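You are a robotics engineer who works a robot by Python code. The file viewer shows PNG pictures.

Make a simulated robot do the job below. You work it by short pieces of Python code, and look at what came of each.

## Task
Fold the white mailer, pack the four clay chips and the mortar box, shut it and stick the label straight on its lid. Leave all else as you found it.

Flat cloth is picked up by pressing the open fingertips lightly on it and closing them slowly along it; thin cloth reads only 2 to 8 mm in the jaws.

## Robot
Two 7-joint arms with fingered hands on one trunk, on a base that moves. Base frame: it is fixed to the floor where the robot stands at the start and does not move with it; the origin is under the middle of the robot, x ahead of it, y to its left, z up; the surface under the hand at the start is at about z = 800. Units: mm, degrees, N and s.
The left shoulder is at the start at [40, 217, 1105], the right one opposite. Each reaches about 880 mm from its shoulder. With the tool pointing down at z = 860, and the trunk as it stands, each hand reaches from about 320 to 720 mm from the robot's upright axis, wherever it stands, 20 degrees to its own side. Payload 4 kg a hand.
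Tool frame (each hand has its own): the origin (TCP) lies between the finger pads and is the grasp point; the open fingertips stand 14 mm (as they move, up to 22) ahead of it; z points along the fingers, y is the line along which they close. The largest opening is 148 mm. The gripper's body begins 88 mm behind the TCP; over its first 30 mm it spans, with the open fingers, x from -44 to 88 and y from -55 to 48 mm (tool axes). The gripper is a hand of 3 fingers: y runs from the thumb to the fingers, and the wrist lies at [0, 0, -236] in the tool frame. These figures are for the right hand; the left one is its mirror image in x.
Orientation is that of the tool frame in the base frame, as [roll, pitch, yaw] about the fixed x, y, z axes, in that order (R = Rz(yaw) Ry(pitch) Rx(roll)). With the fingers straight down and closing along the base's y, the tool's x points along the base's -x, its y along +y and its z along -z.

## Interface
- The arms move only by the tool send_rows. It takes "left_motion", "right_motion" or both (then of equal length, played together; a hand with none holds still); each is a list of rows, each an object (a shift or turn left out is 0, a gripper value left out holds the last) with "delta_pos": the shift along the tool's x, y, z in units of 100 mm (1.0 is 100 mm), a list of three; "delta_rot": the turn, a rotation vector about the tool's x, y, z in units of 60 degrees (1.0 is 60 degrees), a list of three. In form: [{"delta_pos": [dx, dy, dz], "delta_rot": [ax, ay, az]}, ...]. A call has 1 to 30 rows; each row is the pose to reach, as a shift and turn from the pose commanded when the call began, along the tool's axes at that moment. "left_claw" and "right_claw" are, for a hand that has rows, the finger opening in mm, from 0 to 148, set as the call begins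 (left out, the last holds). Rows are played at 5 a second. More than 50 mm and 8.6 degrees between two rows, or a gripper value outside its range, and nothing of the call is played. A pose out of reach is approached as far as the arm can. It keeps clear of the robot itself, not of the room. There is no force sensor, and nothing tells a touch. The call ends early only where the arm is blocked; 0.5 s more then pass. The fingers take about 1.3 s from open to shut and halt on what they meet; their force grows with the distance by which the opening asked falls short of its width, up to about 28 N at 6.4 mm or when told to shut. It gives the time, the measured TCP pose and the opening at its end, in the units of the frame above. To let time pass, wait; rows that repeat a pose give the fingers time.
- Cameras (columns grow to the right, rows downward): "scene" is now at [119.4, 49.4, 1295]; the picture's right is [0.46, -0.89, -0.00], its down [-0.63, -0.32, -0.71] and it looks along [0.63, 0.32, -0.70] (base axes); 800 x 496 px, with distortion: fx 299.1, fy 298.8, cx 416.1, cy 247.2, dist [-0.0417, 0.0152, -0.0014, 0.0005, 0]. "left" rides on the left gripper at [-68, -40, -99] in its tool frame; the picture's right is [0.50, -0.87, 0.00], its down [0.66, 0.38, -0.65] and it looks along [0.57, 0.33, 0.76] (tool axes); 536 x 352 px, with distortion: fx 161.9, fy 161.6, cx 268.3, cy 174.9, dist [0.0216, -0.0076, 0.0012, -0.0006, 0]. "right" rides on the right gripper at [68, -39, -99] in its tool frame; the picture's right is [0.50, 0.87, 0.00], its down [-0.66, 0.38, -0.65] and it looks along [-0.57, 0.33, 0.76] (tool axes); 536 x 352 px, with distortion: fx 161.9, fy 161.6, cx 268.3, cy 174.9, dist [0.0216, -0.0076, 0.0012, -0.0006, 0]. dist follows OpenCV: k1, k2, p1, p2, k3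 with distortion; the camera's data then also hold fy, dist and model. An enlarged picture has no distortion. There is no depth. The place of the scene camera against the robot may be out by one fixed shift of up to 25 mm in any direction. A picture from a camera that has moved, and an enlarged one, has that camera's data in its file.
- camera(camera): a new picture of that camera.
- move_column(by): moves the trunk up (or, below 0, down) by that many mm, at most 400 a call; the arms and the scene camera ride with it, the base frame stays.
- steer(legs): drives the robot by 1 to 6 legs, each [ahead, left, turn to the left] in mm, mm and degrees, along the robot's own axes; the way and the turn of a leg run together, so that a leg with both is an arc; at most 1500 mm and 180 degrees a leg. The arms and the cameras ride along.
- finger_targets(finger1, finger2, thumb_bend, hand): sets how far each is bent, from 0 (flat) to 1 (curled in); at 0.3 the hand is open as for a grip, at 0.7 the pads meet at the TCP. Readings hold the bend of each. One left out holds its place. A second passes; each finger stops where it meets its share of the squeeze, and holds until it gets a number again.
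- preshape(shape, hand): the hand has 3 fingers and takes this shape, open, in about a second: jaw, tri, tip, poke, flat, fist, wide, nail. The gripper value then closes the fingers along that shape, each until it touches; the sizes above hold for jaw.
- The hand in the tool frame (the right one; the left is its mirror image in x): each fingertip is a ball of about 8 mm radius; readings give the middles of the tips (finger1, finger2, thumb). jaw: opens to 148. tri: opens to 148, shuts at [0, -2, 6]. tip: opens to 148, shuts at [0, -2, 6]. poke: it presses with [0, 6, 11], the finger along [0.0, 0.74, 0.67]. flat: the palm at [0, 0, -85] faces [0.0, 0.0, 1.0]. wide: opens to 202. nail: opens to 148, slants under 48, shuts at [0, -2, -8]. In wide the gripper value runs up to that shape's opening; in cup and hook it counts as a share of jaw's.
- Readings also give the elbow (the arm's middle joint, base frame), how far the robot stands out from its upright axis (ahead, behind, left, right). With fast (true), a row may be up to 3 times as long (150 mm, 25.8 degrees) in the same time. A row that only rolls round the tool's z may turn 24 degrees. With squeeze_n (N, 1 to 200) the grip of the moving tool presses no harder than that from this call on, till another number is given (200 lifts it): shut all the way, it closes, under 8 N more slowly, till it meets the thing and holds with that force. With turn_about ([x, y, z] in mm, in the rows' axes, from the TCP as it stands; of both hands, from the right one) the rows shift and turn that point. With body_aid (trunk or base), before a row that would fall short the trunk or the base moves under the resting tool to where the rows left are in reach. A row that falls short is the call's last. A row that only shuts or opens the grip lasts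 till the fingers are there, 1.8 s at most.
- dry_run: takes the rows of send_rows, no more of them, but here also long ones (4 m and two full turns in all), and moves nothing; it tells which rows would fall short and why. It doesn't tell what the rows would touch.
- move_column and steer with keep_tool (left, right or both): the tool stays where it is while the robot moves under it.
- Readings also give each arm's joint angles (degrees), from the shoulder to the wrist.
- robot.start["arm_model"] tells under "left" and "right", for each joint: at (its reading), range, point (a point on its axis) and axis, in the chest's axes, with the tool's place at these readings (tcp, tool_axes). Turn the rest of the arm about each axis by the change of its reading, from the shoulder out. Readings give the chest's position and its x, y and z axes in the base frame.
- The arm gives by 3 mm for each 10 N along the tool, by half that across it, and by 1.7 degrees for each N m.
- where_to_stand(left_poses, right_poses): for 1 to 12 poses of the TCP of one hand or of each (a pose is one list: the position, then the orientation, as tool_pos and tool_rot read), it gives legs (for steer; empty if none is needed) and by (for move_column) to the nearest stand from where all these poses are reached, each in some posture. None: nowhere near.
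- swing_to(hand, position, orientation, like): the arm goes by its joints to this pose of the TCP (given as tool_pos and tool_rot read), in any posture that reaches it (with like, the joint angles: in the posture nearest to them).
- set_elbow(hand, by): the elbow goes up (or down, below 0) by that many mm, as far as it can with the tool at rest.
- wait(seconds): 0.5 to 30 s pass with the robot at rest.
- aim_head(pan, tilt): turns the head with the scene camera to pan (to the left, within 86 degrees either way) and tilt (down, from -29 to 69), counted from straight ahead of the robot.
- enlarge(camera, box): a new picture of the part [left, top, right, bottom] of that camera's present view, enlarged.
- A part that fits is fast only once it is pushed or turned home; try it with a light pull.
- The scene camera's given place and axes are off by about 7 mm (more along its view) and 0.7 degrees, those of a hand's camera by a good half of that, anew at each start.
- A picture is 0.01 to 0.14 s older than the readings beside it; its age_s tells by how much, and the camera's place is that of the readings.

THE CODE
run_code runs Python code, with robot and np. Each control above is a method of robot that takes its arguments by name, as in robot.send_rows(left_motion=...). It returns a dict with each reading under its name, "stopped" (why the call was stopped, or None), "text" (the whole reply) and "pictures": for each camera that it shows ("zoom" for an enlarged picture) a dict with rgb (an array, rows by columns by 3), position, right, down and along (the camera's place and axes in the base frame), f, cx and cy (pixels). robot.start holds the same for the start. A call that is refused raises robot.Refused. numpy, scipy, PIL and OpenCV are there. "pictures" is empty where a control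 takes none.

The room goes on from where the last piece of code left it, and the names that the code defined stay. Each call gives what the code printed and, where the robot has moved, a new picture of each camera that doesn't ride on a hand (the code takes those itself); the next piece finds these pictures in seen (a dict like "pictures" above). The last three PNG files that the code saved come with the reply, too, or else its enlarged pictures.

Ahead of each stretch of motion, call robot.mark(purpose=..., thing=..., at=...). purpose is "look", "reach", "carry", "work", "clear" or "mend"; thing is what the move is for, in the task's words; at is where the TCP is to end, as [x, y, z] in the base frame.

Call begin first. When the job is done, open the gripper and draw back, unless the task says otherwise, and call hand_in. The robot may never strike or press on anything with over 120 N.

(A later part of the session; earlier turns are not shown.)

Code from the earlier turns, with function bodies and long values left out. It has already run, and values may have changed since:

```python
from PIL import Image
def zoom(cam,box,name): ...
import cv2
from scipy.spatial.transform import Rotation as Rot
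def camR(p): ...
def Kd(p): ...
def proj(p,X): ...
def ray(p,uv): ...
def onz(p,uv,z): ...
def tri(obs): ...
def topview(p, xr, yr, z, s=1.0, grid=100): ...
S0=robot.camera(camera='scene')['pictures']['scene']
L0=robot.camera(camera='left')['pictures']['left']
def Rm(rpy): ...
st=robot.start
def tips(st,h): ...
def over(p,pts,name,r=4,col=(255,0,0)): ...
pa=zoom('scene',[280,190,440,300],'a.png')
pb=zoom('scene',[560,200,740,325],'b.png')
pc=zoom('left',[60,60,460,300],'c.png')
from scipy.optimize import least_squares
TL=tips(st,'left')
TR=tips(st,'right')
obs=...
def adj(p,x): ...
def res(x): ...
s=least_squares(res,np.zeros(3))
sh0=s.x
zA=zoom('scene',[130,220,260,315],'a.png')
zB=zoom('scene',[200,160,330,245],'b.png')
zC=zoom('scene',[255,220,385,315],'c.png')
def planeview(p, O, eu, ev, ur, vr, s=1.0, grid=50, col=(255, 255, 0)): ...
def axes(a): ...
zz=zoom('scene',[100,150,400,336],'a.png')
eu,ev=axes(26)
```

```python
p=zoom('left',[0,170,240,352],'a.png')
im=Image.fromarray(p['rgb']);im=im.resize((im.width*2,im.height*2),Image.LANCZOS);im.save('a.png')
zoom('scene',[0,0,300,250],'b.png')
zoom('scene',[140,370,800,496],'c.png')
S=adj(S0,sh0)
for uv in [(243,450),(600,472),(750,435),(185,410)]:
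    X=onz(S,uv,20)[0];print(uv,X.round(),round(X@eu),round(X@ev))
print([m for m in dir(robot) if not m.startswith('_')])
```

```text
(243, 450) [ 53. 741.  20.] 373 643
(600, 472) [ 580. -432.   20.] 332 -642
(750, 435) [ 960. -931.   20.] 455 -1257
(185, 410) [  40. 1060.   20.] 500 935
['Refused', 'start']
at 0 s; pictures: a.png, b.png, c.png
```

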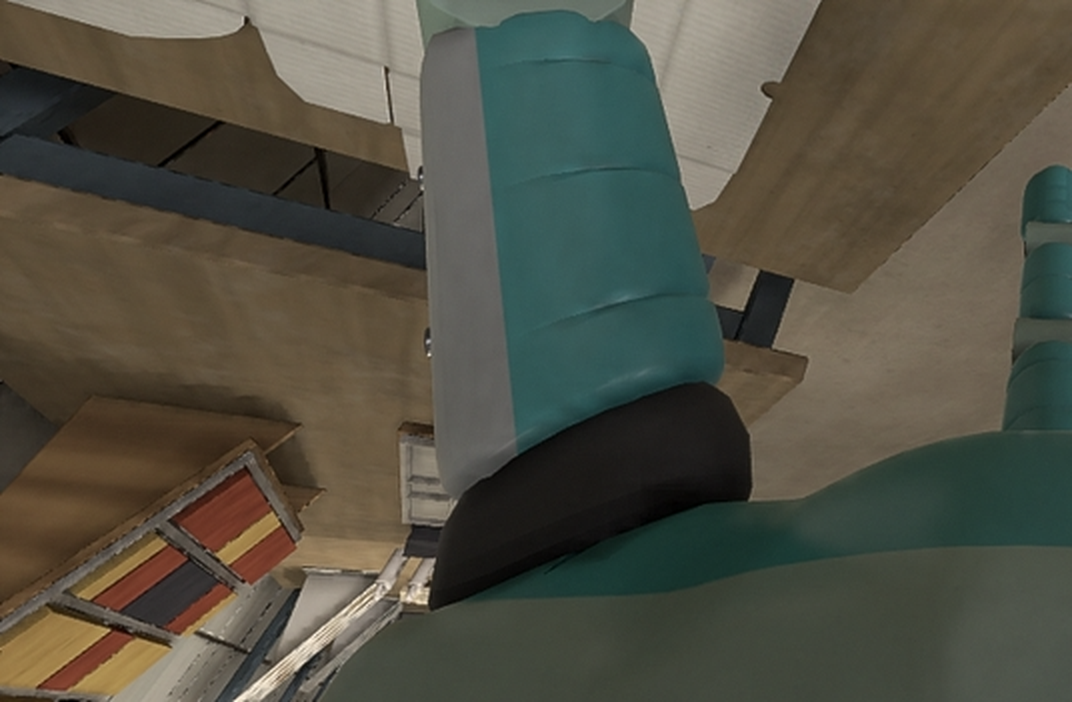

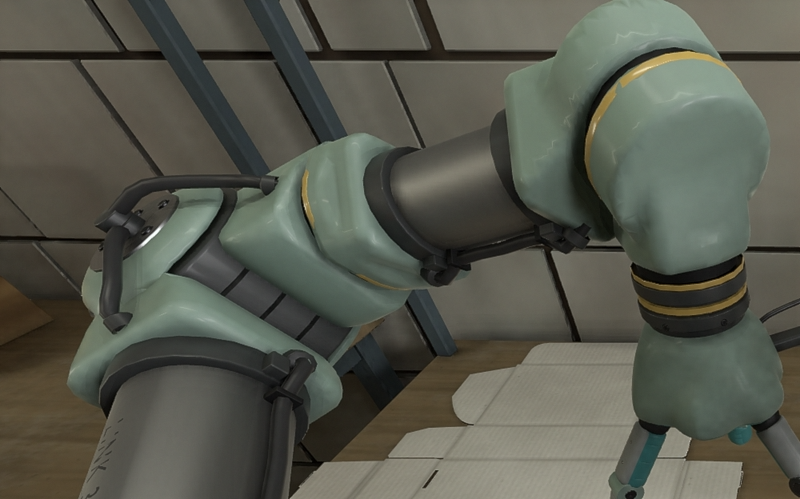

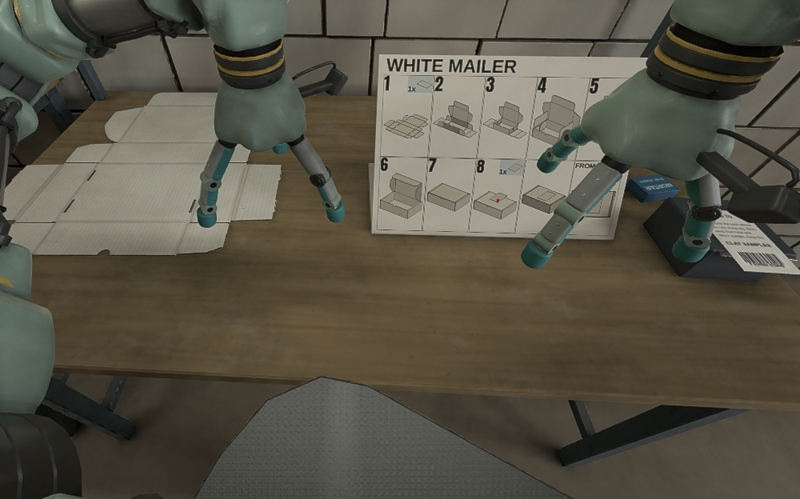

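```python
def leg_to(cur,goal):
    th=np.radians(goal[2]-cur[2]); D=np.array(goal[:2])-np.array(cur[:2])
    a=-(np.radians(cur[2])+th/2); c,s=np.cos(a),np.sin(a)
    k=1 if abs(th)<1e-6 else (th/2)/np.sin(th/2)
    return [float(k*(c*D[0]-s*D[1])),float(k*(s*D[0]+c*D[1])),float(goal[2]-cur[2])]
G=10*eu+410*ev
leg=leg_to(st['robot x, y, heading'],[G[0],G[1],25.5]);print(G,leg)
robot.mark(purpose='reach',thing='white mailer blank',at=[float(x) for x in (G+450*eu+[0,0,1000])])
r=robot.steer(legs=[leg]);print(r['text'])
r=robot.aim_head(pan=0,tilt=52);print(r['text'])
last=r
```

```text
[-170.74422972  372.88927045    0.        ] [-84.1731457330529, 404.4330310583653, 25.5]
t: 3.4
left_tool_pos: [42.1, 770.0, 1005.0]
left_tool_rot: [-179.9, -0.1, -154.4]
left_opening: 147.8
left_shape: jaw
left_bend: [0.3, 0.3, 0.3]
left_fingertips: [[-71.2, 41.7, 5.9], [71.3, 41.4, 5.5], [0.0, -82.8, 5.7]]
left_joint angles: [102.3, 57.9, -75.8, 126.5, -118.9, 133.2, -67.1]
left_elbow: [-165.4, 939.2, 1159.7]
right_tool_pos: [259.9, 512.5, 1036.7]
right_tool_rot: [180.0, -0.2, -154.4]
right_opening: 147.7
right_shape: jaw
right_bend: [0.3, 0.3, 0.3]
right_fingertips: [[70.8, 41.6, 5.8], [-71.1, 41.6, 5.7], [0.1, -82.3, 6.2]]
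right_joint angles: [108.7, 21.4, -84.2, 99.4, -113.4, 123.2, 127.9]
right_elbow: [303.6, 239.5, 1219.8]
trunk travel left (down, up): [-275.0, 231.0]
robot x, y, heading: [-172.9, 373.1, 25.6]
stands out: [532.0, 276.0, 580.0, 382.0]
chest position: [-166.3, 373.4, 1104.2]
chest axes: [[0.9017, 0.4324, -0.0044], [-0.4324, 0.9017, -0.0007], [0.0036, 0.0025, 1.0]]
head pan, tilt: [27.1, 44.4]
t: 4.7
left_tool_pos: [41.8, 770.4, 1005.0]
left_tool_rot: [-179.8, 0.0, -154.4]
left_opening: 147.8
left_shape: jaw
left_bend: [0.3, 0.3, 0.3]
left_fingertips: [[-71.2, 41.7, 5.9], [71.3, 41.4, 5.5], [0.0, -82.8, 5.7]]
left_joint angles: [102.3, 58.0, -75.8, 126.5, -118.9, 133.2, -67.1]
left_elbow: [-165.4, 939.2, 1159.7]
right_tool_pos: [259.6, 512.8, 1036.7]
right_tool_rot: [-179.9, -0.2, -154.4]
right_opening: 147.7
right_shape: jaw
right_bend: [0.3, 0.3, 0.3]
right_fingertips: [[70.8, 41.6, 5.8], [-71.1, 41.6, 5.7], [0.1, -82.3, 6.2]]
right_joint angles: [108.7, 21.3, -84.2, 99.4, -113.4, 123.2, 127.9]
right_elbow: [303.6, 239.5, 1219.8]
trunk travel left (down, up): [-275.0, 231.0]
robot x, y, heading: [-172.8, 373.0, 25.6]
stands out: [532.0, 276.0, 581.0, 381.0]
chest position: [-166.5, 373.6, 1104.2]
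chest axes: [[0.9017, 0.4324, -0.0043], [-0.4324, 0.9017, -0.0011], [0.0034, 0.0028, 1.0]]
head pan, tilt: [0.0, 52.0]
at 5 s; pictures: scene
```

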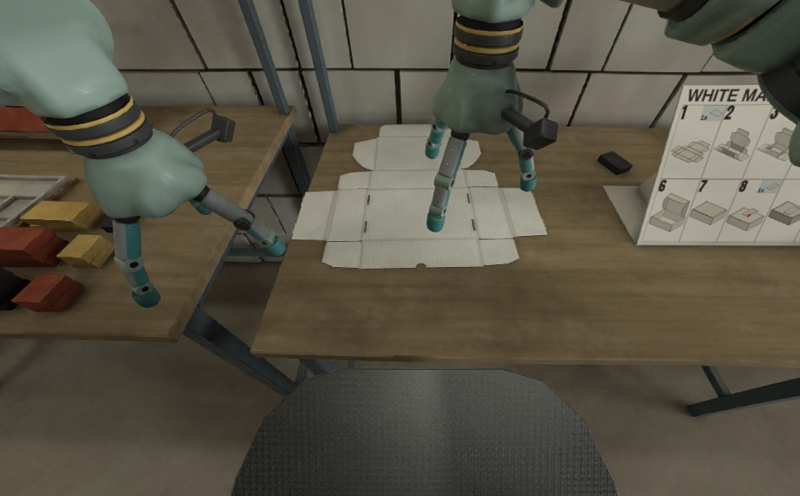

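```python
S1=robot.camera(camera='scene')['pictures']['scene']
L1=robot.camera(camera='left')['pictures']['left']
R1=robot.camera(camera='right')['pictures']['right']
z1=zoom('scene',[570,110,730,250],'a.png')
Image.fromarray(R1['rgb']).resize((1072,704),Image.LANCZOS).save('b.png')
Image.fromarray(L1['rgb']).resize((1072,704),Image.LANCZOS).save('c.png')
st1=last
```

```text
at 5 s; pictures: a.png, b.png, c.png
```

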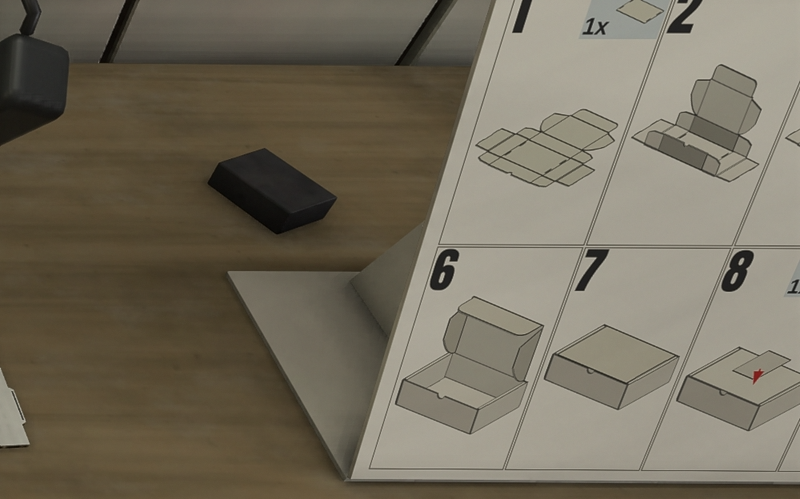

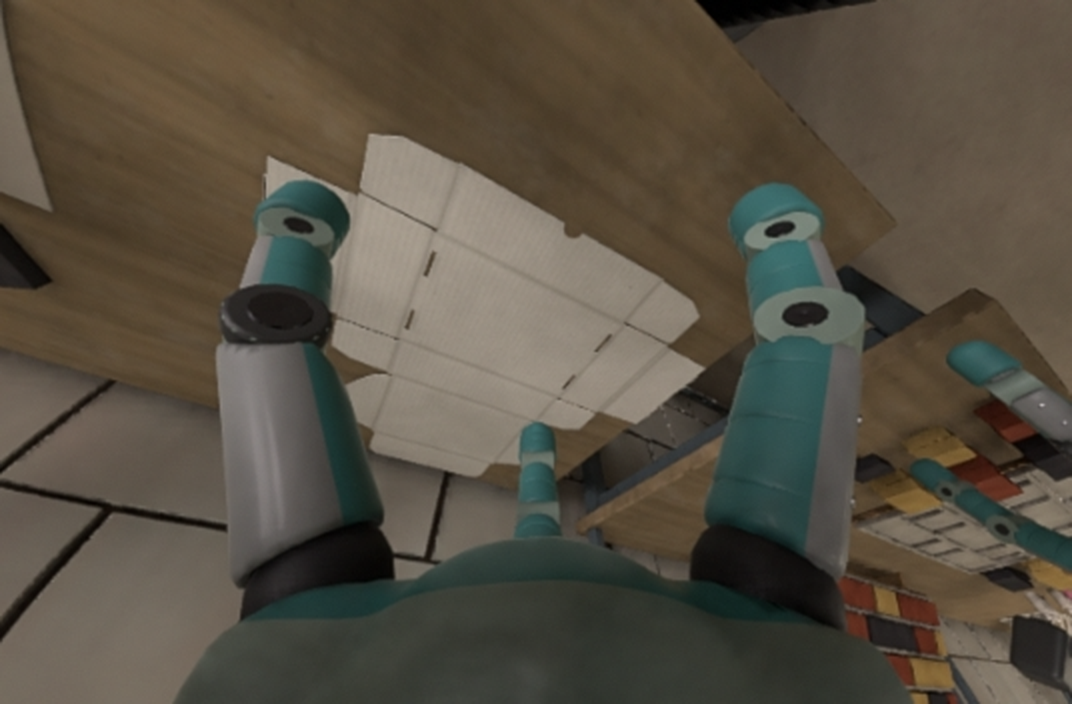

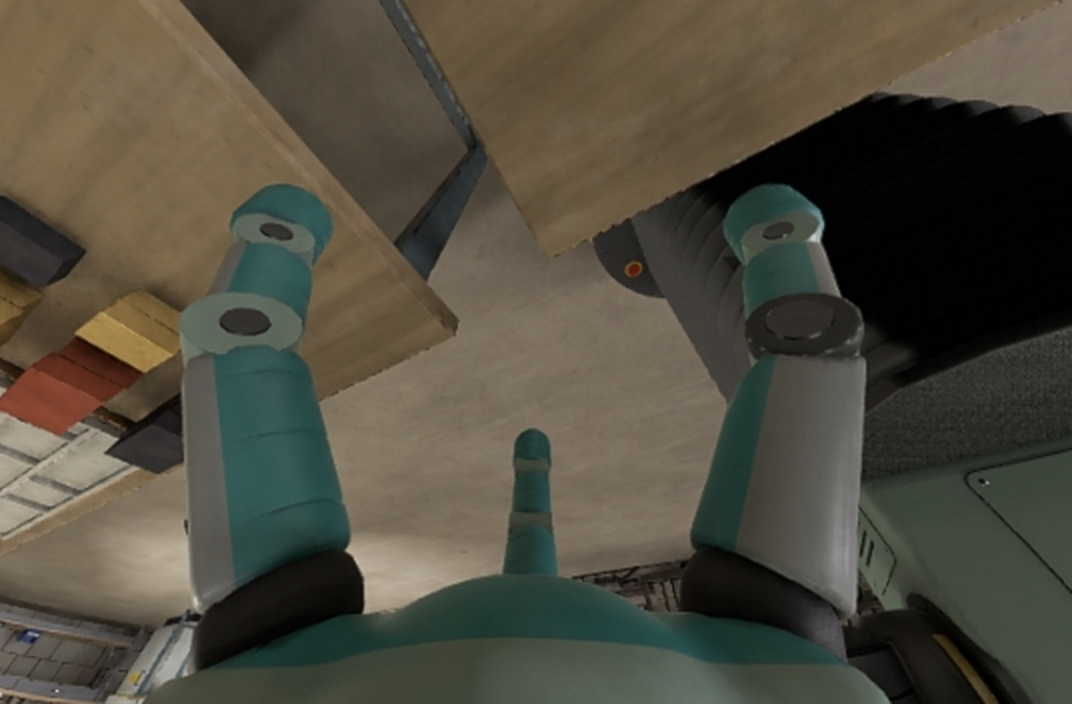

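```python
zL=zoom('scene',[285,165,425,275],'a.png')
zR=zoom('scene',[415,165,555,275],'b.png')
zT=zoom('scene',[345,105,560,200],'c.png')
```

```text
at 5 s; pictures: a.png, b.png, c.png
```

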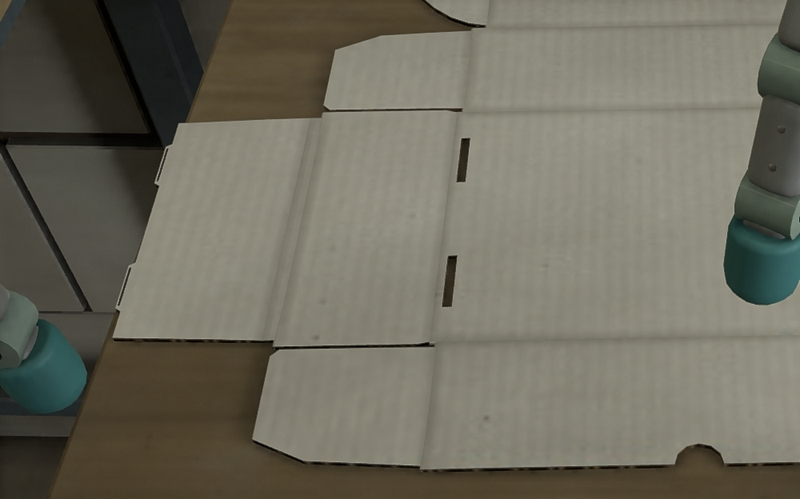

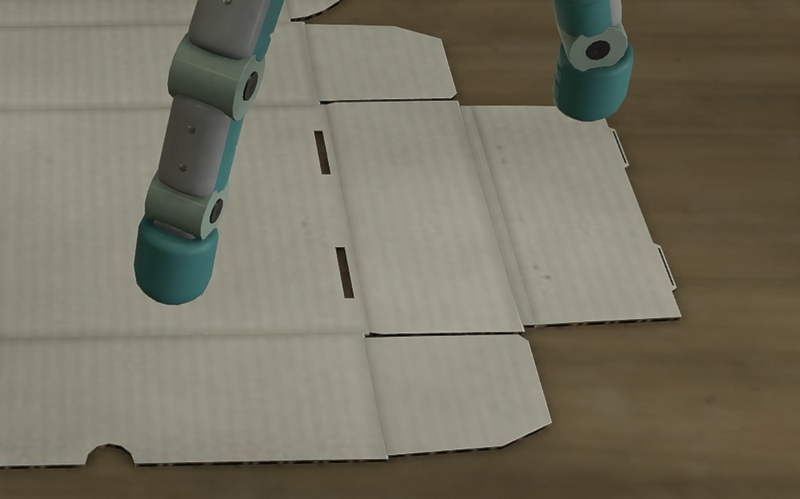

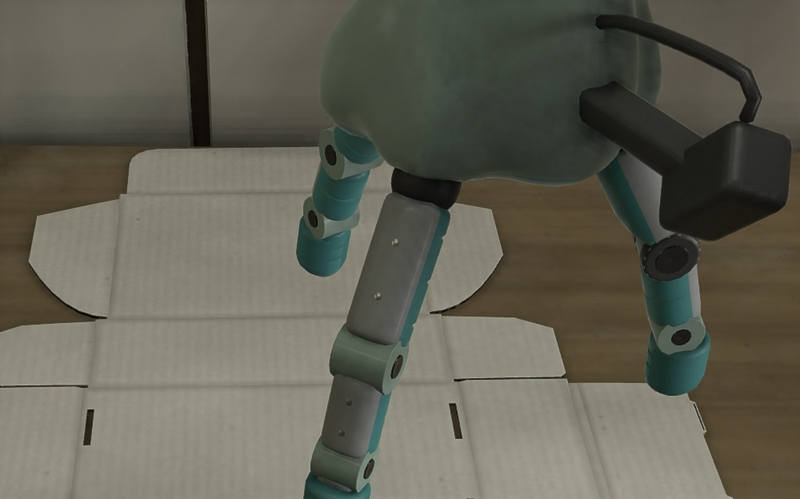

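```python
def up(p,k):
    q=dict(p); im=cv2.resize(p['rgb'],None,fx=k,fy=k,interpolation=cv2.INTER_CUBIC); q['rgb']=im
    q['f']=p['f']*k; q['cx']=(p['cx']+0.5)*k-0.5; q['cy']=(p['cy']+0.5)*k-0.5
    if 'fy' in p: q['fy']=p['fy']*k
    return q
rz=up(zoom('right',[120,55,370,245],'a.png'),2); Image.fromarray(rz['rgb']).save('a.png')
zE=zoom('scene',[150,90,350,380],'b.png')
```

```text
at 5 s; pictures: a.png, b.png
```

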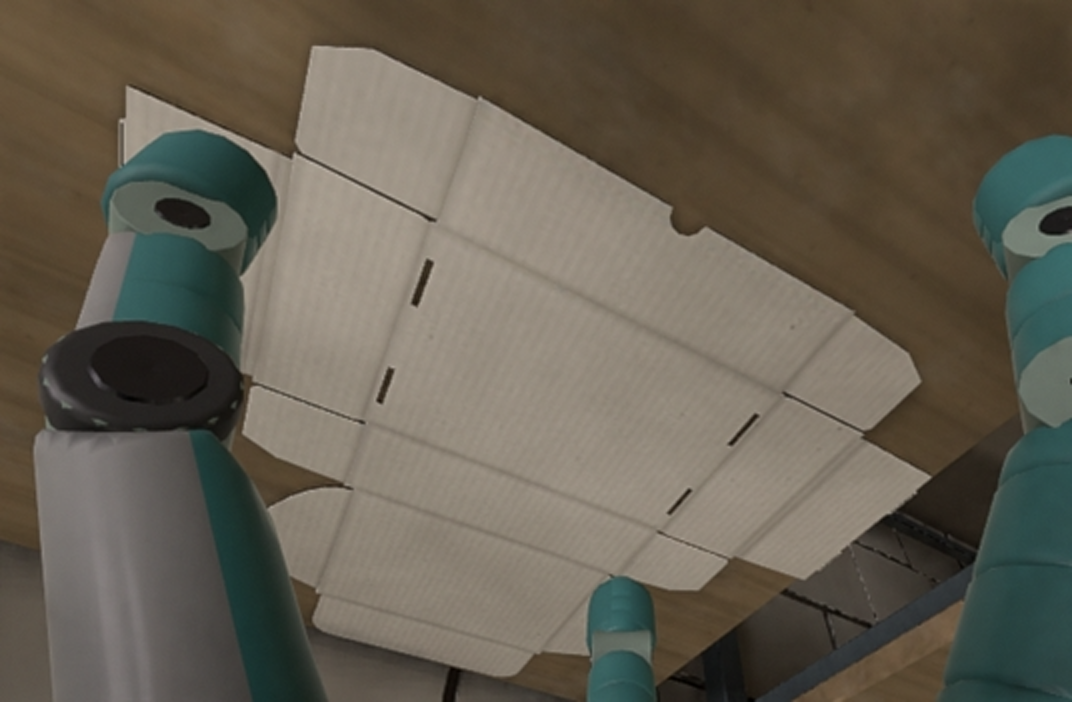

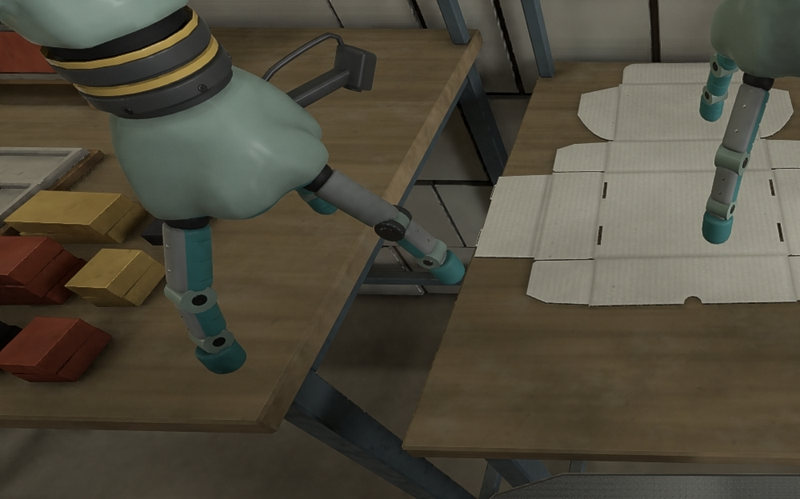

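```python
L0u=up(L0,2)
h0,h1=0.0,25.6
F=[('s',h1,zL,{'sLF':(450,281),'sLB':(463,160),'iLF':(114,338),'iLB':(179,123),'eLF':(253,439),'wLF':(420,467),'n':(699,444),'eLB':(335,49)}),
('s',h1,zR,{'sRF':(345,272),'sRB':(322,152),'iRF':(681,317),'eRF':(551,422),'wRF':(388,457),'n':(110,444),'eRB':(442,39)}),
('s',h1,zT,{'sLB':(89,427),'sRB':(456,421),'lL':(121,195),'dL':(37,215),'dR':(492,209)}),
('r',h1,rz,{'sRF':(422,283),'sRB':(385,386),'sLF':(744,430),'sLB':(680,502),'iRF':(127,86),'iLF':(931,477),'iLB':(805,579),'eRF':(312,46),'wRF':(479,96),'wLF':(853,312),'eLF':(921,381),'n':(684,235)}),
('s',h0,zA,{'sLF':(398,240),'sLB':(495,108),'iLB':(216,63),'n':(562,429),'wLF':(238,448)}),
('s',h0,zC,{'sRF':(272,243),'iRF':(621,301),'iRB':(662,63),'eRF':(406,420),'wRF':(198,457)}),
('s',h0,zB,{'lL':(347,134),'dL':(207,163),'eLB':(19,337)}),
('l',h0,L0u,{'iRB':(138,10),'iRF':(377,154),'sRB':(198,237),'eRF':(420,267),'n':(372,387)})]
names=sorted({k for f in F for k in f[3]})
def corr(p,kind,head,c):
    q=dict(p);R=camR(p)
    o={'s':0,'l':9,'r':15}[kind]
    pos=np.array(p['position'],float)+c[o:o+3]@R
    if kind=='s': pos=pos+Rm([0,0,head])@c[6:9]
    R2=Rot.from_rotvec(np.radians(c[o+3:o+6])).as_matrix()@R
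    q['position']=pos;q['right'],q['down'],q['along']=R2
    return q
sig=np.array([4,4,6,.45,.45,.45,14,14,14, 2.2,2.2,3.5,.27,.27,.27, 2.2,2.2,3.5,.27,.27,.27])
def vtip(st,h,i,o):
    t=np.array(st[h+'_fingertips'][i]);rad=np.r_[t[:2]/np.linalg.norm(t[:2]),0]
    return np.array(st[h+'_tool_pos'])+Rm(st[h+'_tool_rot'])@(t+o[0]*rad+[0,0,o[1]])
T=[('s',h0,pa,st,'left',1,(162,397)),('s',h0,pa,st,'left',2,(652,379)),('s',h0,pa,st,'left',0,(440,127)),('s',h0,pb,st,'right',0,(126,428)),('s',h0,pb,st,'right',1,(165,126)),('s',h0,pb,st,'right',2,(635,412)),
('s',h1,zR,st1,'right',0,(174,268)),('s',h1,zR,st1,'right',2,(590,87)),('s',h1,zT,st1,'right',1,(321,254)),('s',h1,zL,st1,'left',2,(50,374)),('s',h1,zE,st1,'left',1,(222,353))]
def resid(x):
    c=x[:21];z=x[21];o=x[22:24];P=dict(zip(names,x[24:].reshape(-1,2)));out=[c/sig,[(z-802.5)/5],o/3]
    for k,h,p,d in F:
        q=corr(p,k,h,c)
        for n,uv in d.items(): out.append((proj(q,[*P[n],z])[0]-uv)/p['f']/0.0013)
    for k,h,p,s_,hd,i,uv in T:
        out.append((proj(corr(p,k,h,c),vtip(s_,hd,i,o))[0]-uv)/p['f']/0.003)
    return np.concatenate(out)
P0={}
for k,h,p,d in F:
    for n,uv in d.items(): P0[n]=onz(p,uv,802)[0][:2]
x0=np.r_[np.zeros(21),802,0,0,np.concatenate([P0[n] for n in names])]
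s=least_squares(resid,x0);x=s.x;CAL=x[:21].copy()
np.set_printoptions(suppress=True,precision=2,linewidth=160)
print(CAL,x[21:24],s.cost)
cov=np.linalg.inv(s.jac.T@s.jac);print(np.sqrt(np.diag(cov))[:28])
PB=dict(zip(names,x[24:].reshape(-1,2)))
C0=(PB['sLF']+PB['sLB']+PB['sRF']+PB['sRB'])/4
d=(PB['iLF']-PB['iRF'])+(PB['iLB']-PB['iRB']);ang=np.degrees(np.arctan2(-d[0],d[1]));print(C0,ang)
bu,bv=axes(ang)
for n in names: print(n,round((PB[n]-C0)@bu[:2],1),round((PB[n]-C0)@bv[:2],1))
print(resid(x)[24:].round(1))
```

```text
[-4.14 -8.68 11.17 -0.49  0.32  0.19  0.5   1.86 12.09 -1.38  0.97  4.35 -0.08 -0.2  -0.07 -1.12  1.32 -0.26  0.37 -0.32  0.44] [800.13   1.61   0.3 ] 51.76168972352189
[1.79 3.04 3.49 0.14 0.08 0.05 1.46 1.61 4.72 1.15 1.55 1.69 0.17 0.17 0.15 1.1  1.41 1.44 0.16 0.13 0.1  1.8  0.4  1.78 2.18 2.21 3.26 1.6 ]
[391.37 644.36] 27.154438165990726
dL 286.3 179.1
dR 286.8 -179.7
eLB 137.2 200.4
eLF -136.7 199.3
eRB 137.1 -200.8
eRF -136.5 -200.3
iLB 75.1 276.7
iLF -75.4 275.9
iRB 75.0 -275.7
iRF -75.3 -276.5
lL 313.9 115.0
n -143.9 1.2
sLB 43.0 119.6
sLF -43.5 119.5
sRB 43.7 -119.6
sRF -43.3 -119.5
wLF -153.7 122.3
wRF -154.3 -123.8
[-0.2 -0.2  0.  -0.2  0.  -1.  -0.3  0.4  0.3 -0.3  1.4 -0.  -1.3 -0.2 -0.3 -0.   0.2  0.2  0.3 -0.1 -0.  -0.4  1.1  0.1  1.3  0.5 -1.7 -0.2 -0.  -0.  -0.4
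  0.  -0.  -0.3 -0.5 -0.2 -0.4  0.3  0.  -0.   0.4  0.3  0.1  0.7  0.1 -0.1  0.1 -0.2 -0.1  0.4  0.3 -0.6 -0.2  0.4  0.3 -0.9  0.8  0.5  1.   0.7  0.3  0.
 -3.1 -0.9  0.3  0.1  0.4  0.   0.3  0.5 -2.9 -0.4  0.2  0.1  0.7  0.4 -0.1 -0.1 -0.7  1.4  0.5 -0.2  0.7  0.1  0.5  0.5  0.4 -0.   0.3  0.2 -0.1 -0.2  0.5
 -0.   0.4 -0.2 -1.6  0.7  0.8 -0.3  1.  -0.4  1.   0.1  0.1 -0.6 -2.1  1.1 -0.6  0.2 -2.1  0.8  1.5 -1.7  1.9 -0.5  1.5 -2.  -1.8 -0.7 -0.1  1.9]
at 5 s; pictures: none, as the robot has not moved
```

```python
def cs(p,head=None):
    return corr(p,'s',last['robot x, y, heading'][2] if head is None else head,CAL)
def cl(p): return corr(p,'l',0,CAL)
def cr(p): return corr(p,'r',0,CAL)
O=np.r_[C0,800.1]
Image.fromarray(planeview(cs(zL),O,bu,bv,(-170,170),(-10,300),3,20)).save('a.png')
zz=zoom('scene',[285,105,560,275],'b.png')
Image.fromarray(planeview(cs(zz),O,bu,bv,(-170,420),(-300,300),1.7,50)).save('b.png')
def B(X): X=np.array(X,float)-O; return np.array([X@bu,X@bv,X[...,2]]).T
# table corner and other table corner
X,e=tri([(cs(zE),(403,444)),(cl(up(L1,2)),(551,257)),(cr(up(R1,2)),(895,222))]);print('table corner',B(X),e)
X,e=tri([(cs(zE),(258,418)),(cl(up(L1,2)),(452,336)),(cr(up(R1,2)),(975,288))]);print('left table corner',B(X),e)
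zt=X[2]
print(B(onz(cs(zE),[(472,31),(380,200)],zt)))
print(B(onz(cs(S1),[(252,350),(799,366),(330,124),(660,128),(638,246),(603,186)],798)))
print('robot',B([*last['robot x, y, heading'][:2],800]))
print('chip',B(onz(cs(z1),[(265,149),(221,162),(337,198),(291,212)],812)),B(onz(cs(z1),[(278,234),(208,182),(322,219)],798)))
```

```text
table corner [-315.51  290.26   -4.89] [2.6590159629354413, 1.0252979619150588, 2.9230854727452256]
left table corner [-311.02  402.06   41.78] [8.378916703988551, 7.6975182940605205, 11.723407797262343]
[[428.14 386.63  41.78]
 [-13.98 397.82  41.78]]
[[-314.78  287.87   -2.1 ]
 [-362.42 -605.67   -2.1 ]
 [ 397.71  269.27   -2.1 ]
 [ 358.05 -768.81   -2.1 ]
 [-109.63 -464.98   -2.1 ]
 [  84.99 -469.22   -2.1 ]]
robot [-625.83   16.04   -0.1 ]
chip [[ 214.5  -544.99   11.9 ]
 [ 198.14 -503.32   11.9 ]
 [ 150.89 -571.56   11.9 ]
 [ 134.95 -529.5    11.9 ]] [[ 127.3  -523.92   -2.1 ]
 [ 192.23 -497.52   -2.1 ]
 [ 144.25 -565.07   -2.1 ]]
at 5 s; pictures: a.png, b.png
```

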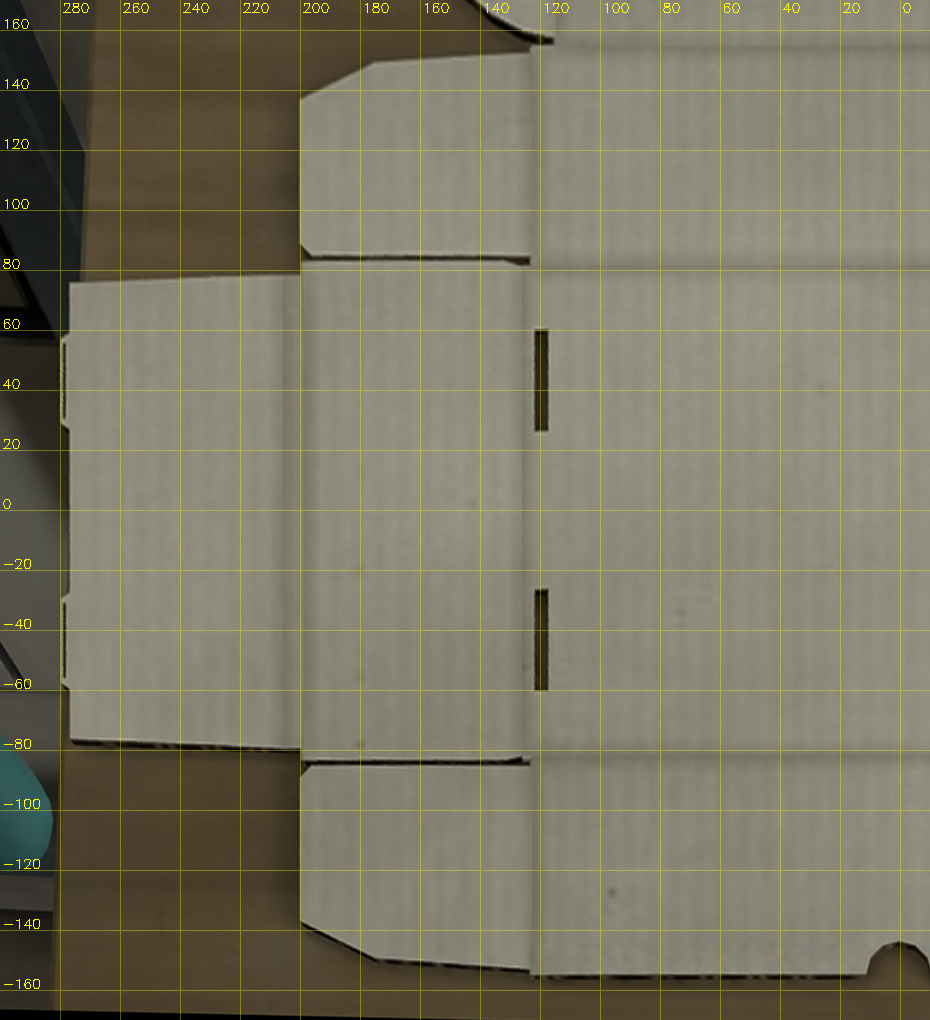

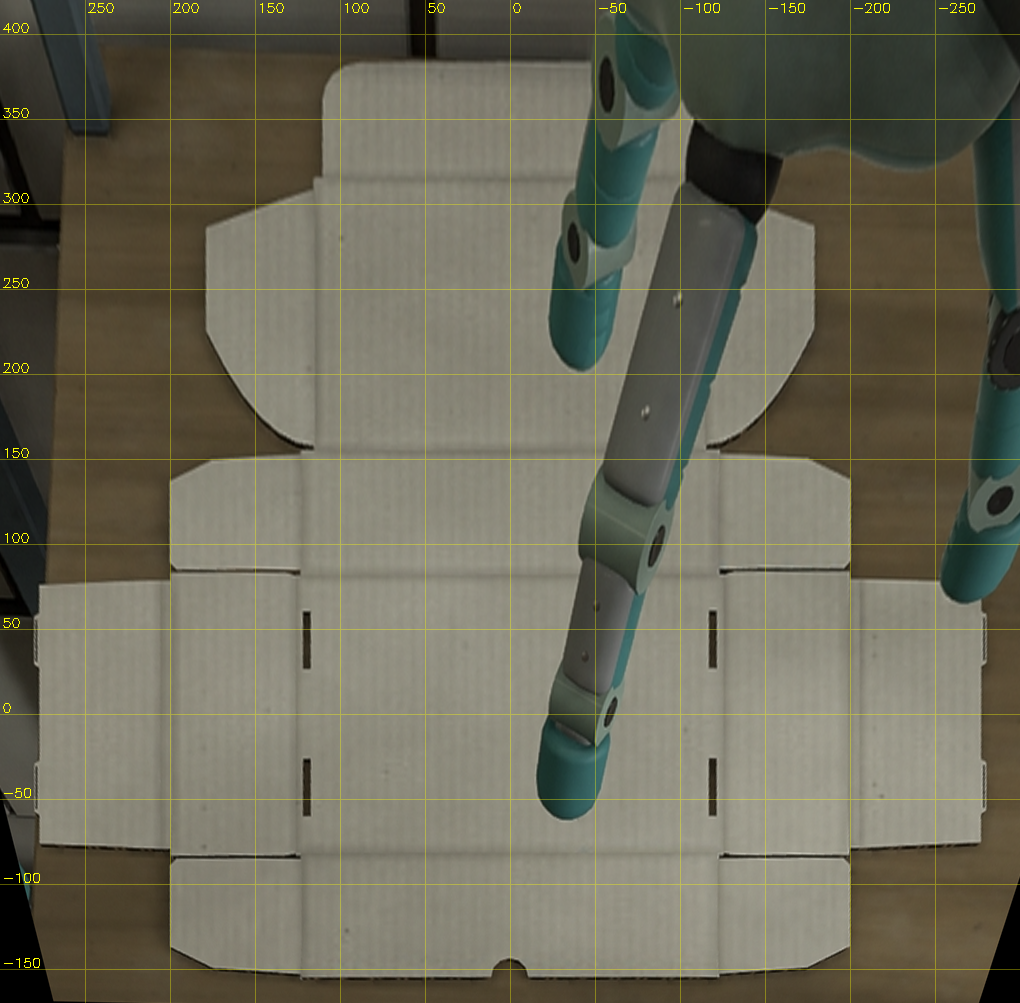

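```python
def jointpos(p,s_,h,i,uv,hw):
    R=Rm(s_[h+'_tool_rot']);t=np.array(s_[h+'_tool_pos'])
    o=(np.array(p['position'])-t)@R; v=ray(p,uv)[0]@R
    tp=np.array(s_[h+'_fingertips'][i]);rad=np.r_[tp[:2]/np.linalg.norm(tp[:2]),0];n=np.cross([0,0,1],rad)
    if n@o<0:n=-n
    X=o+v*((hw-n@o)/(n@v));return np.array([X@rad,X[2]]).round(1)
q=cs(pa,0)
for i,uv,hw in [(1,(186,266),11),(1,(174,360),10),(1,(240,108),0),(2,(581,249),11),(2,(623,343),10),(2,(503,95),0),(2,(660,409),0),(2,(687,370),0),(2,(618,380),0)]:
    print(i,uv,jointpos(q,st,'left',i,uv,hw))
q=cr(up(R1,2))
for i,uv,hw in [(0,(804,314),11),(0,(779,229),10),(2,(277,307),11),(2,(295,225),10)]:
    print(i,uv,jointpos(q,st1,'right',i,uv,hw))
q=cl(up(L1,2))
for i,uv,hw in [(0,(245,321),11),(0,(276,231),10),(2,(798,320),11),(2,(777,230),10)]:
    print(i,uv,jointpos(q,st1,'left',i,uv,hw))
zoom('scene',[180,170,310,270],'a.png')
zoom('right',[110,80,190,170],'b.png')
```

```text
1 (186, 266) [ 67.8 -48.6]
1 (174, 360) [ 79.1 -16.4]
1 (240, 108) [ 40.8 -83.5]
2 (581, 249) [ 67.4 -50.1]
2 (623, 343) [ 79.  -17.2]
2 (503, 95) [ 39.  -84.7]
2 (660, 409) [85.7 19.2]
2 (687, 370) [94.6 -3.6]
2 (618, 380) [71.1 13.4]
0 (804, 314) [ 65.2 -47.1]
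0 (779, 229) [ 76.6 -15.6]
2 (277, 307) [ 65.4 -46.5]
2 (295, 225) [ 77. -17.]
0 (245, 321) [ 65.8 -47.5]
0 (276, 231) [ 77.1 -16.9]
2 (798, 320) [ 63.4 -46. ]
2 (777, 230) [ 75.5 -14.9]
at 5 s; pictures: a.png, b.png
```

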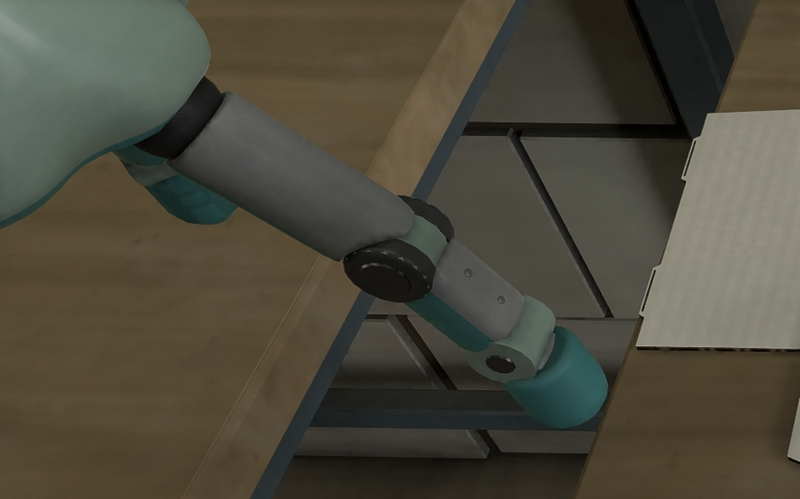

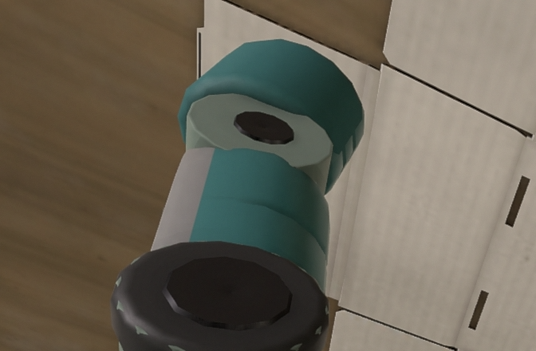

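```python
from scipy.spatial.transform import Slerp
def unit(v): v=np.array(v,float); return v/np.linalg.norm(v)
def rotv(ax,deg): return Rot.from_rotvec(unit(ax)*np.radians(deg)).as_matrix()
def rpy(R): return Rot.from_matrix(R).as_euler('xyz',degrees=True)
def angd(A,B_): return np.degrees(Rot.from_matrix(A.T@B_).magnitude())
class Fr:
    def __init__(s,o,yaw): s.o=np.array(o,float); s.yaw=yaw; s.R=Rm([0,0,yaw])
    def w(s,p): return s.o+np.array(p,float)@s.R.T
    def l(s,p): return (np.array(p,float)-s.o)@s.R
    def W(s,P): return (s.w(P[0]),s.R@P[1])
    def L(s,P): return (s.l(P[0]),s.R.T@P[1])
def ori(z,thumb):
    z=unit(z); y=-np.array(thumb,float); y=unit(y-(y@z)*z); return np.c_[np.cross(y,z),y,z]
def meas(h,s_=None):
    s_=s_ or last; return (np.array(s_[h+'_tool_pos'],float),Rm(s_[h+'_tool_rot']))
CMD={}
def sync(*hs):
    for h in hs or ('left','right'): CMD[h]=meas(h)
sync()
def lerp(A,B_,t):
    return (A[0]+(B_[0]-A[0])*t, A[1]@Rot.from_rotvec(Rot.from_matrix(A[1].T@B_[1]).as_rotvec()*t).as_matrix())
def seg(A,B_,v=40,w=8,n=None):
    n=n or max(1,int(np.ceil(max(np.linalg.norm(B_[0]-A[0])/v,angd(A[1],B_[1])/w))))
    return [lerp(A,B_,(i+1)/n) for i in range(n)]
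def path(A,*wps):
    out=[]
    for wp in wps:
        out+=seg(A,wp[0],*wp[1:]); A=wp[0]
    return out
def torows(A,ps):
    return [{'delta_pos':[float(a) for a in (p-A[0])@A[1]/100],'delta_rot':[float(a) for a in np.degrees(Rot.from_matrix(A[1].T@R).as_rotvec())/60]} for p,R in ps]
def pad(a,n): return a+[a[-1]]*(n-len(a))
LOG=[]
def go(left=None,right=None,lc=None,rc=None,show=True,**kw):
    global last
    n=max(len(left or []),len(right or [])); P={}
    if left: P['left']=pad(left,n)
    if right: P['right']=pad(right,n)
    k=int(np.ceil(n/30)); m=int(np.ceil(n/k))
    for i in range(0,n,m):
        a=dict(kw)
        for h in P: a[h+'_motion']=torows(CMD[h],P[h][i:i+m])
        if i==0:
            if lc is not None:a['left_claw']=lc
            if rc is not None:a['right_claw']=rc
        r=robot.send_rows(**a); last=r; LOG.append(r['text'])
        for h in P: CMD[h]=P[h][min(i+m,n)-1]
        if r['stopped']:
            print('STOPPED',r['stopped']); print(r['text']); return False
    if show: status()
    return True
def status():
    for h in ('left','right'):
        p,R=meas(h); print(h,'box',BX.l(p).round(1),'err',(BX.l(p)-BX.l(CMD[h][0])).round(1),'rot err %.1f'%angd(R,CMD[h][1]),'open',last[h+'_opening'],'q',np.round(last[h+'_joint angles']),'elb',BX.l(last[h+'_elbow']).round())
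def dry(left=None,right=None,step=1):
    a={}
    n=max(len(left or []),len(right or []))
    for h,ps in (('left',left),('right',right)):
        if ps:
            ps=pad(ps,n); idx=np.unique(np.linspace(0,n-1,min(n,30)).round().astype(int)); a[h+'_motion']=torows(CMD[h],[ps[i] for i in idx])
    r=robot.dry_run(**a); print(r['text']); return r
def mark(purpose,thing,P): robot.mark(purpose=purpose,thing=thing,at=[float(round(a,1)) for a in (P[0] if isinstance(P,tuple) else P)])
# arm model
AM=robot.start['arm_model']
def fk(h,q):
    m=AM[h];R=np.eye(3);t=np.zeros(3);pts=[]
    for a,p,ax,qq in zip(m['at'],m['point'],m['axis'],q):
        pts.append(R@np.array(p)+t); Rj=rotv(ax,qq-a); t=t+R@(np.array(p)-Rj@np.array(p)); R=R@Rj
    return R@np.array(m['tcp'])+t,R@np.array(m['tool_axes']).T,np.array(pts)
def chest(): return np.array(last['chest position']),np.array(last['chest axes']).T
for h in ('left','right'):
    c,Rc=chest();p,R,_=fk(h,last[h+'_joint angles']);print(c+Rc@p-meas(h)[0],angd(Rc@R,meas(h)[1]))
# table frame: origin on the front edge
e=onz(cs(S1),[(252,350),(420,355),(560,358),(700,362),(799,366)],798.3);print(B(e))
zF=zoom('scene',[240,320,560,385],'a.png')
```

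```text
[-1.97 -3.1   2.15] 0.30678905927907124
[-4.04 -1.64  2.41] 0.3258310602742446
[[-314.89  287.7    -1.8 ]
 [-327.16    7.38   -1.8 ]
 [-338.59 -221.55   -1.8 ]
 [-352.95 -450.8    -1.8 ]
 [-362.5  -605.3    -1.8 ]]
at 5 s; pictures: a.png
```

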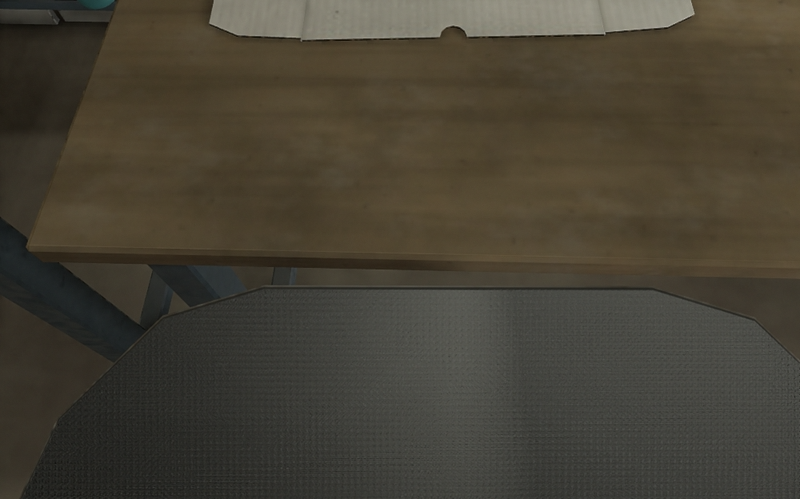

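```python
ZT=798.3
g=zF['rgb'].astype(float).mean(2)
for c in (60,150,250,350,550,650,750):
    print(c,g[242:282,c-8:c+8].mean(1).round().astype(int))
E=onz(cs(zF),[(28,246),(799,264)],ZT);print(B(E))
E2=onz(cs(zE),[(403,444),(537,80)],ZT);print(B(E2))
d=E[0]-E[1];print(np.degrees(np.arctan2(-d[0],d[1])),np.degrees(np.arctan2(*(E2[1]-E2[0])[1::-1])))
X,e=tri([(cs(zE),(275,431)),(cl(up(L1,2)),(457,330))]);print('left table corner low',B(X),e)
X,e=tri([(cs(zE),(258,418)),(cl(up(L1,2)),(452,336))]);print('left table corner top',B(X),e)
```

```text
60 [66 66 66 72 61 55 56 56 56 54 40 35 36 35 35 34 35 36 36 37 37 37 36 34 32 30 27 26 26 27 27 28 29 29 29 29 30 30 31 32]
150 [64 64 64 63 63 67 57 55 56 57 58 58 45 39 40 39 37 37 37 38 38 39 41 42 45 47 49 51 52 51 51 51 51 51 51 50 51 51 50 50]
250 [62 62 62 62 62 63 62 68 58 52 54 53 53 53 42 33 35 36 34 33 35 36 37 38 44 50 50 50 50 50 51 50 50 50 49 49 49 49 49 48]
350 [65 65 65 66 65 65 65 66 65 69 67 57 59 58 57 58 48 37 38 38 38 37 36 36 36 35 42 60 60 59 60 60 61 61 62 62 62 62 62 61]
550 [70 70 70 71 72 72 72 72 72 72 72 73 73 76 80 73 74 74 75 76 73 62 61 63 64 65 65 65 65 64 62 66 69 68 68 68 68 68 68 68]
650 [62 63 63 63 63 64 64 65 66 66 66 66 66 66 65 65 69 66 68 68 68 68 68 65 64 64 65 66 64 62 63 64 63 61 62 62 62 61 61 60]
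750 [65 66 66 66 67 67 67 67 67 68 68 69 69 69 68 68 68 68 72 70 68 70 71 72 72 67 64 64 64 63 63 63 63 63 65 61 52 53 54 54]
[[-316.16  289.77   -1.8 ]
 [-339.09 -221.36   -1.8 ]]
[[-314.04  290.25   -1.8 ]
 [ 334.93  263.19   -1.8 ]]
24.58618002255685 24.767220421941776
left table corner low [-313.54  395.98   38.71] [5.413171676037791, 5.413171676037653]
left table corner top [-308.9  396.6   57.7] [1.7511759283825359, 1.7511759283824033]
at 5 s; pictures: none, as the robot has not moved
```

```python
e0=O+bu*(-333.0);TF=Fr([e0[0],e0[1],ZT],24.65)
BX=Fr([C0[0],C0[1],ZT],ang)
TH=1.8
# box model, box frame, z=0 table. angles: F,Bk walls; ears FL FR BL BR; side o/s/i L,R; lid, tuck, dust L,R
def hinge(p,ax,a):
    T=np.eye(4);R=rotv(ax,a);T[:3,:3]=R;T[:3,3]=np.array(p)-R@np.array(p);return T
def boxmodel(A):
    g=lambda k:A.get(k,0.);z=TH/2;P={}
    def add(n,T,pts): P[n]=np.c_[np.array(pts,float),np.full(len(pts),z)]@T[:3,:3].T+T[:3,3]
    I=A.get('T',np.eye(4));add('base',I,[(-81.3,-125.7),(81.3,-125.7),(81.3,125.7),(-81.3,125.7)])
    for n,sx in (('F',-1),('B',1)):
        T=I@hinge([sx*81.3,0,z],[0,-sx,0],g(n));add(n,T,[(sx*81.3,-122.5),(sx*154.3,-122.5),(sx*154.3,122.5),(sx*81.3,122.5)])
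        for m,sy in (('L',1),('R',-1)):
            add(n+m,T@hinge([0,sy*122.5,z],[sy,0,0],g(n+m)),[(sx*a,sy*b) for a,b in [(85,122.5),(85,197),(88,200),(137,200),(149,175),(152,122.5)]])
        if n=='B':
            T=T@hinge([154.3,0,z],[0,-1,0],g('lid'));add('lid',T,[(154.3,-115),(315,-115),(315,115),(154.3,115)])
            add('tuck',T@hinge([315,0,z],[0,-1,0],g('tuck')),[(315,-111),(366,-111),(379,-105),(384,-92),(384,92),(379,105),(366,111),(315,111)])
            for m,sy in (('L',1),('R',-1)):
                add('d'+m,T@hinge([0,sy*115,z],[sy,0,0],g('d'+m)),[(a,sy*b) for a,b in [(157,115),(160,128),(170,143),(190,160),(226,179.5),(286.5,179.5),(309,115)]])
    for m,sy in (('L',1),('R',-1)):
        T=I@hinge([0,sy*125.7,z],[sy,0,0],g('o'+m));add('o'+m,T,[(-83,sy*125.7),(83,sy*125.7),(83,sy*199),(-83,sy*199)])
        T=T@hinge([0,sy*199,z],[sy,0,0],g('i'+m)/2);add('s'+m,T,[(-78.5,sy*199),(78.5,sy*199),(78.5,sy*205.3),(-78.5,sy*205.3)])
        T=T@hinge([0,sy*205.3,z],[sy,0,0],g('i'+m)/2);add('i'+m,T,[(-78.5,sy*205.3),(78.5,sy*205.3),(75.3,sy*276.3),(-75.3,sy*276.3)])
    return P
def pdist(X,poly):
    n=unit(np.cross(poly[1]-poly[0],poly[-1]-poly[0]));d=(X-poly[0])@n;Q=X-d[:,None]*n
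    ins=np.ones(len(X),bool);de=np.full(len(X),1e9)
    for a,b in zip(poly,np.roll(poly,-1,0)):
        e=b-a;t=np.clip((X-a)@e/(e@e),0,1);de=np.minimum(de,np.linalg.norm(X-a-t[:,None]*e,axis=1));ins&=(np.cross(e,Q-a)@n>=-1e-6)
    return np.where(ins,np.abs(d),de)-TH/2
FJ={'open':np.array([(36,-92),(66,-48),(77.5,-16.5),(82,6)]),'mid':np.array([(36,-92),(54,-43),(53,-14),(45,6)]),'shut':np.array([(36,-92),(37,-40),(22,-11),(8,6)])}
def digit(w):
    t=w/148.
    return FJ['shut']*(2*(t-.5)*(t-1))+FJ['mid']*(-4*t*(t-1))+FJ['open']*(2*t*(t-.5))
def hand(h,P,w,arm=True):
    sx=1 if h=='right' else -1;S=[];N=[]
    ws=w if np.ndim(w) else [w]*3
    for nm,d,wi in zip(('f1','f2','th'),((sx*.866,.5),(-sx*.866,.5),(0,-1)),ws):
        J=digit(wi)
        for k,(ra,rb,n) in enumerate(((11.5,11,7),(11,9.5,5),(9.5,8,5))):
            for t in np.linspace(0,1,n):
                r,z=J[k]+(J[k+1]-J[k])*t;S.append([d[0]*r,d[1]*r,z,ra+(rb-ra)*t]);N.append(nm+('p','m','d')[k] if not(k==2 and t==1) else nm+'T')
    for z in (-100,-118):
        for a in np.arange(0,360,30): S.append([31*np.cos(np.radians(a)),31*np.sin(np.radians(a)),z,15]);N.append('palm')
    S.append([0,0,-105,20]);N.append('palm')
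    for z,r in ((-140,42),(-165,36),(-190,38),(-215,48),(-245,52)): S.append([0,0,z,r]);N.append('wrist')
    for c in ([sx*74,-43,-108,20],[sx*55,-32,-115,12],[sx*68,-39,-135,10],[sx*50,-29,-148,8]): S.append(c);N.append('cam')
    S=np.array(S,float);S[:,:3]=P[0]+S[:,:3]@P[1].T
    return S,np.array(N)
def clear(h,P,w,A,thr=6,table=True):
    S,N=hand(h,P,w);out={}
    for n,poly in boxmodel(A).items():
        d=pdist(S[:,:3],poly)-S[:,3];i=d.argmin()
        if d[i]<thr: out[n]=(str(N[i]),round(float(d[i]),1))
    if table:
        Q=TF.l(BX.w(S[:,:3]));d=np.hypot(np.maximum(0,-Q[:,0]),np.maximum(0,Q[:,2]))-S[:,3];i=d.argmin()
        if d[i]<thr: out['table']=(str(N[i]),round(float(d[i]),1))
    return out
def hh(PL,wl,PR,wr):
    a,na=hand('left',PL,wl);b,nb=hand('right',PR,wr)
    d=np.linalg.norm(a[:,None,:3]-b[None,:,:3],axis=2)-a[:,None,3]-b[None,:,3];i,j=np.unravel_index(d.argmin(),d.shape);return str(na[i]),str(nb[j]),round(float(d[i,j]),1)
def draw(items,name,s=1.1):
    # items: list of (A,[(h,P,w)..]); rows of three views
    rows=[]
    for A,hs in items:
        ims=[]
        for (ia,sa,ra),(ib,rb) in (((1,-1,(-330,330)),(2,(-60,330))),((0,1,(-260,260)),(2,(-60,330))),((1,-1,(-330,330)),(0,(-200,190)))):
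            W=int((ra[1]-ra[0])*s*.75);H=int((rb[1]-rb[0])*s*.75);im=np.full((H,W,3),255,np.uint8);k=s*.75
            f=lambda X:np.c_[(sa*X[:,ia]-ra[0])*k,(rb[1]-X[:,ib])*k].round().astype(np.int32)
            for h,P,w in hs:
                S,N=hand(h,P,w)
                for c,r,n in zip(f(S),S[:,3],N): cv2.circle(im,tuple(int(a) for a in c),int(r*k),(220,120,0) if n[:2]=='th' else (120,120,120) if n=='cam' else (0,150,0) if h=='left' else (0,100,230),1)
            for n,poly in boxmodel(A).items(): cv2.polylines(im,[f(poly)],True,(200,0,0),1)
            cv2.rectangle(im,(0,0),(W-1,H-1),(0,0,0),1);ims.append(im)
        rows.append(np.hstack(ims))
    Image.fromarray(np.vstack(rows)).save(name)
def ovbox(p,A,name,fr=None,extra=None):
    fr=fr or BX;im=np.ascontiguousarray(p['rgb']).copy()
    for n,poly in boxmodel(A).items():
        pts=np.concatenate([np.linspace(a,b,8) for a,b in zip(poly,np.roll(poly,-1,0))]);uv=proj(p,fr.w(pts))
        if np.abs(uv).max()<9000: cv2.polylines(im,[(uv*8).round().astype(np.int32)],True,(255,0,0),1,cv2.LINE_AA,3)
    Image.fromarray(im).save(name)
def ik(h,P,q0,ch=None):
    c,Rc=ch or chest();p=Rc.T@(P[0]-c);R=Rc.T@P[1];rg=np.array(AM[h]['range']);q0=np.clip(np.array(q0,float),rg[:,0]+.1,rg[:,1]-.1)
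    def f(q):
        a,b,_=fk(h,q);return np.r_[a-p,Rot.from_matrix(b@R.T).as_rotvec()*200,(q-q0)*0.01]
    s=least_squares(f,q0,bounds=(rg[:,0],rg[:,1]),max_nfev=40);return s.x,np.linalg.norm(s.fun[:6])
print(TF.l(BX.o),TF.l([*last['robot x, y, heading'][:2],ZT]))
for h in ('left','right'): print(h,TF.L(meas(h)))
```

```text
[332.68  14.55   0.  ] [-293.26    3.23    0.  ]
left (array([ 67.53, 274.91, 206.7 ]), array([[-1.  , -0.02,  0.  ],
       [-0.02,  1.  , -0.  ],
       [ 0.  , -0.  , -1.  ]]))
right (array([158.05, -50.06, 238.4 ]), array([[-1.  , -0.02, -0.  ],
       [-0.02,  1.  , -0.  ],
       [ 0.  , -0.  , -1.  ]]))
at 5 s; pictures: none, as the robot has not moved
```

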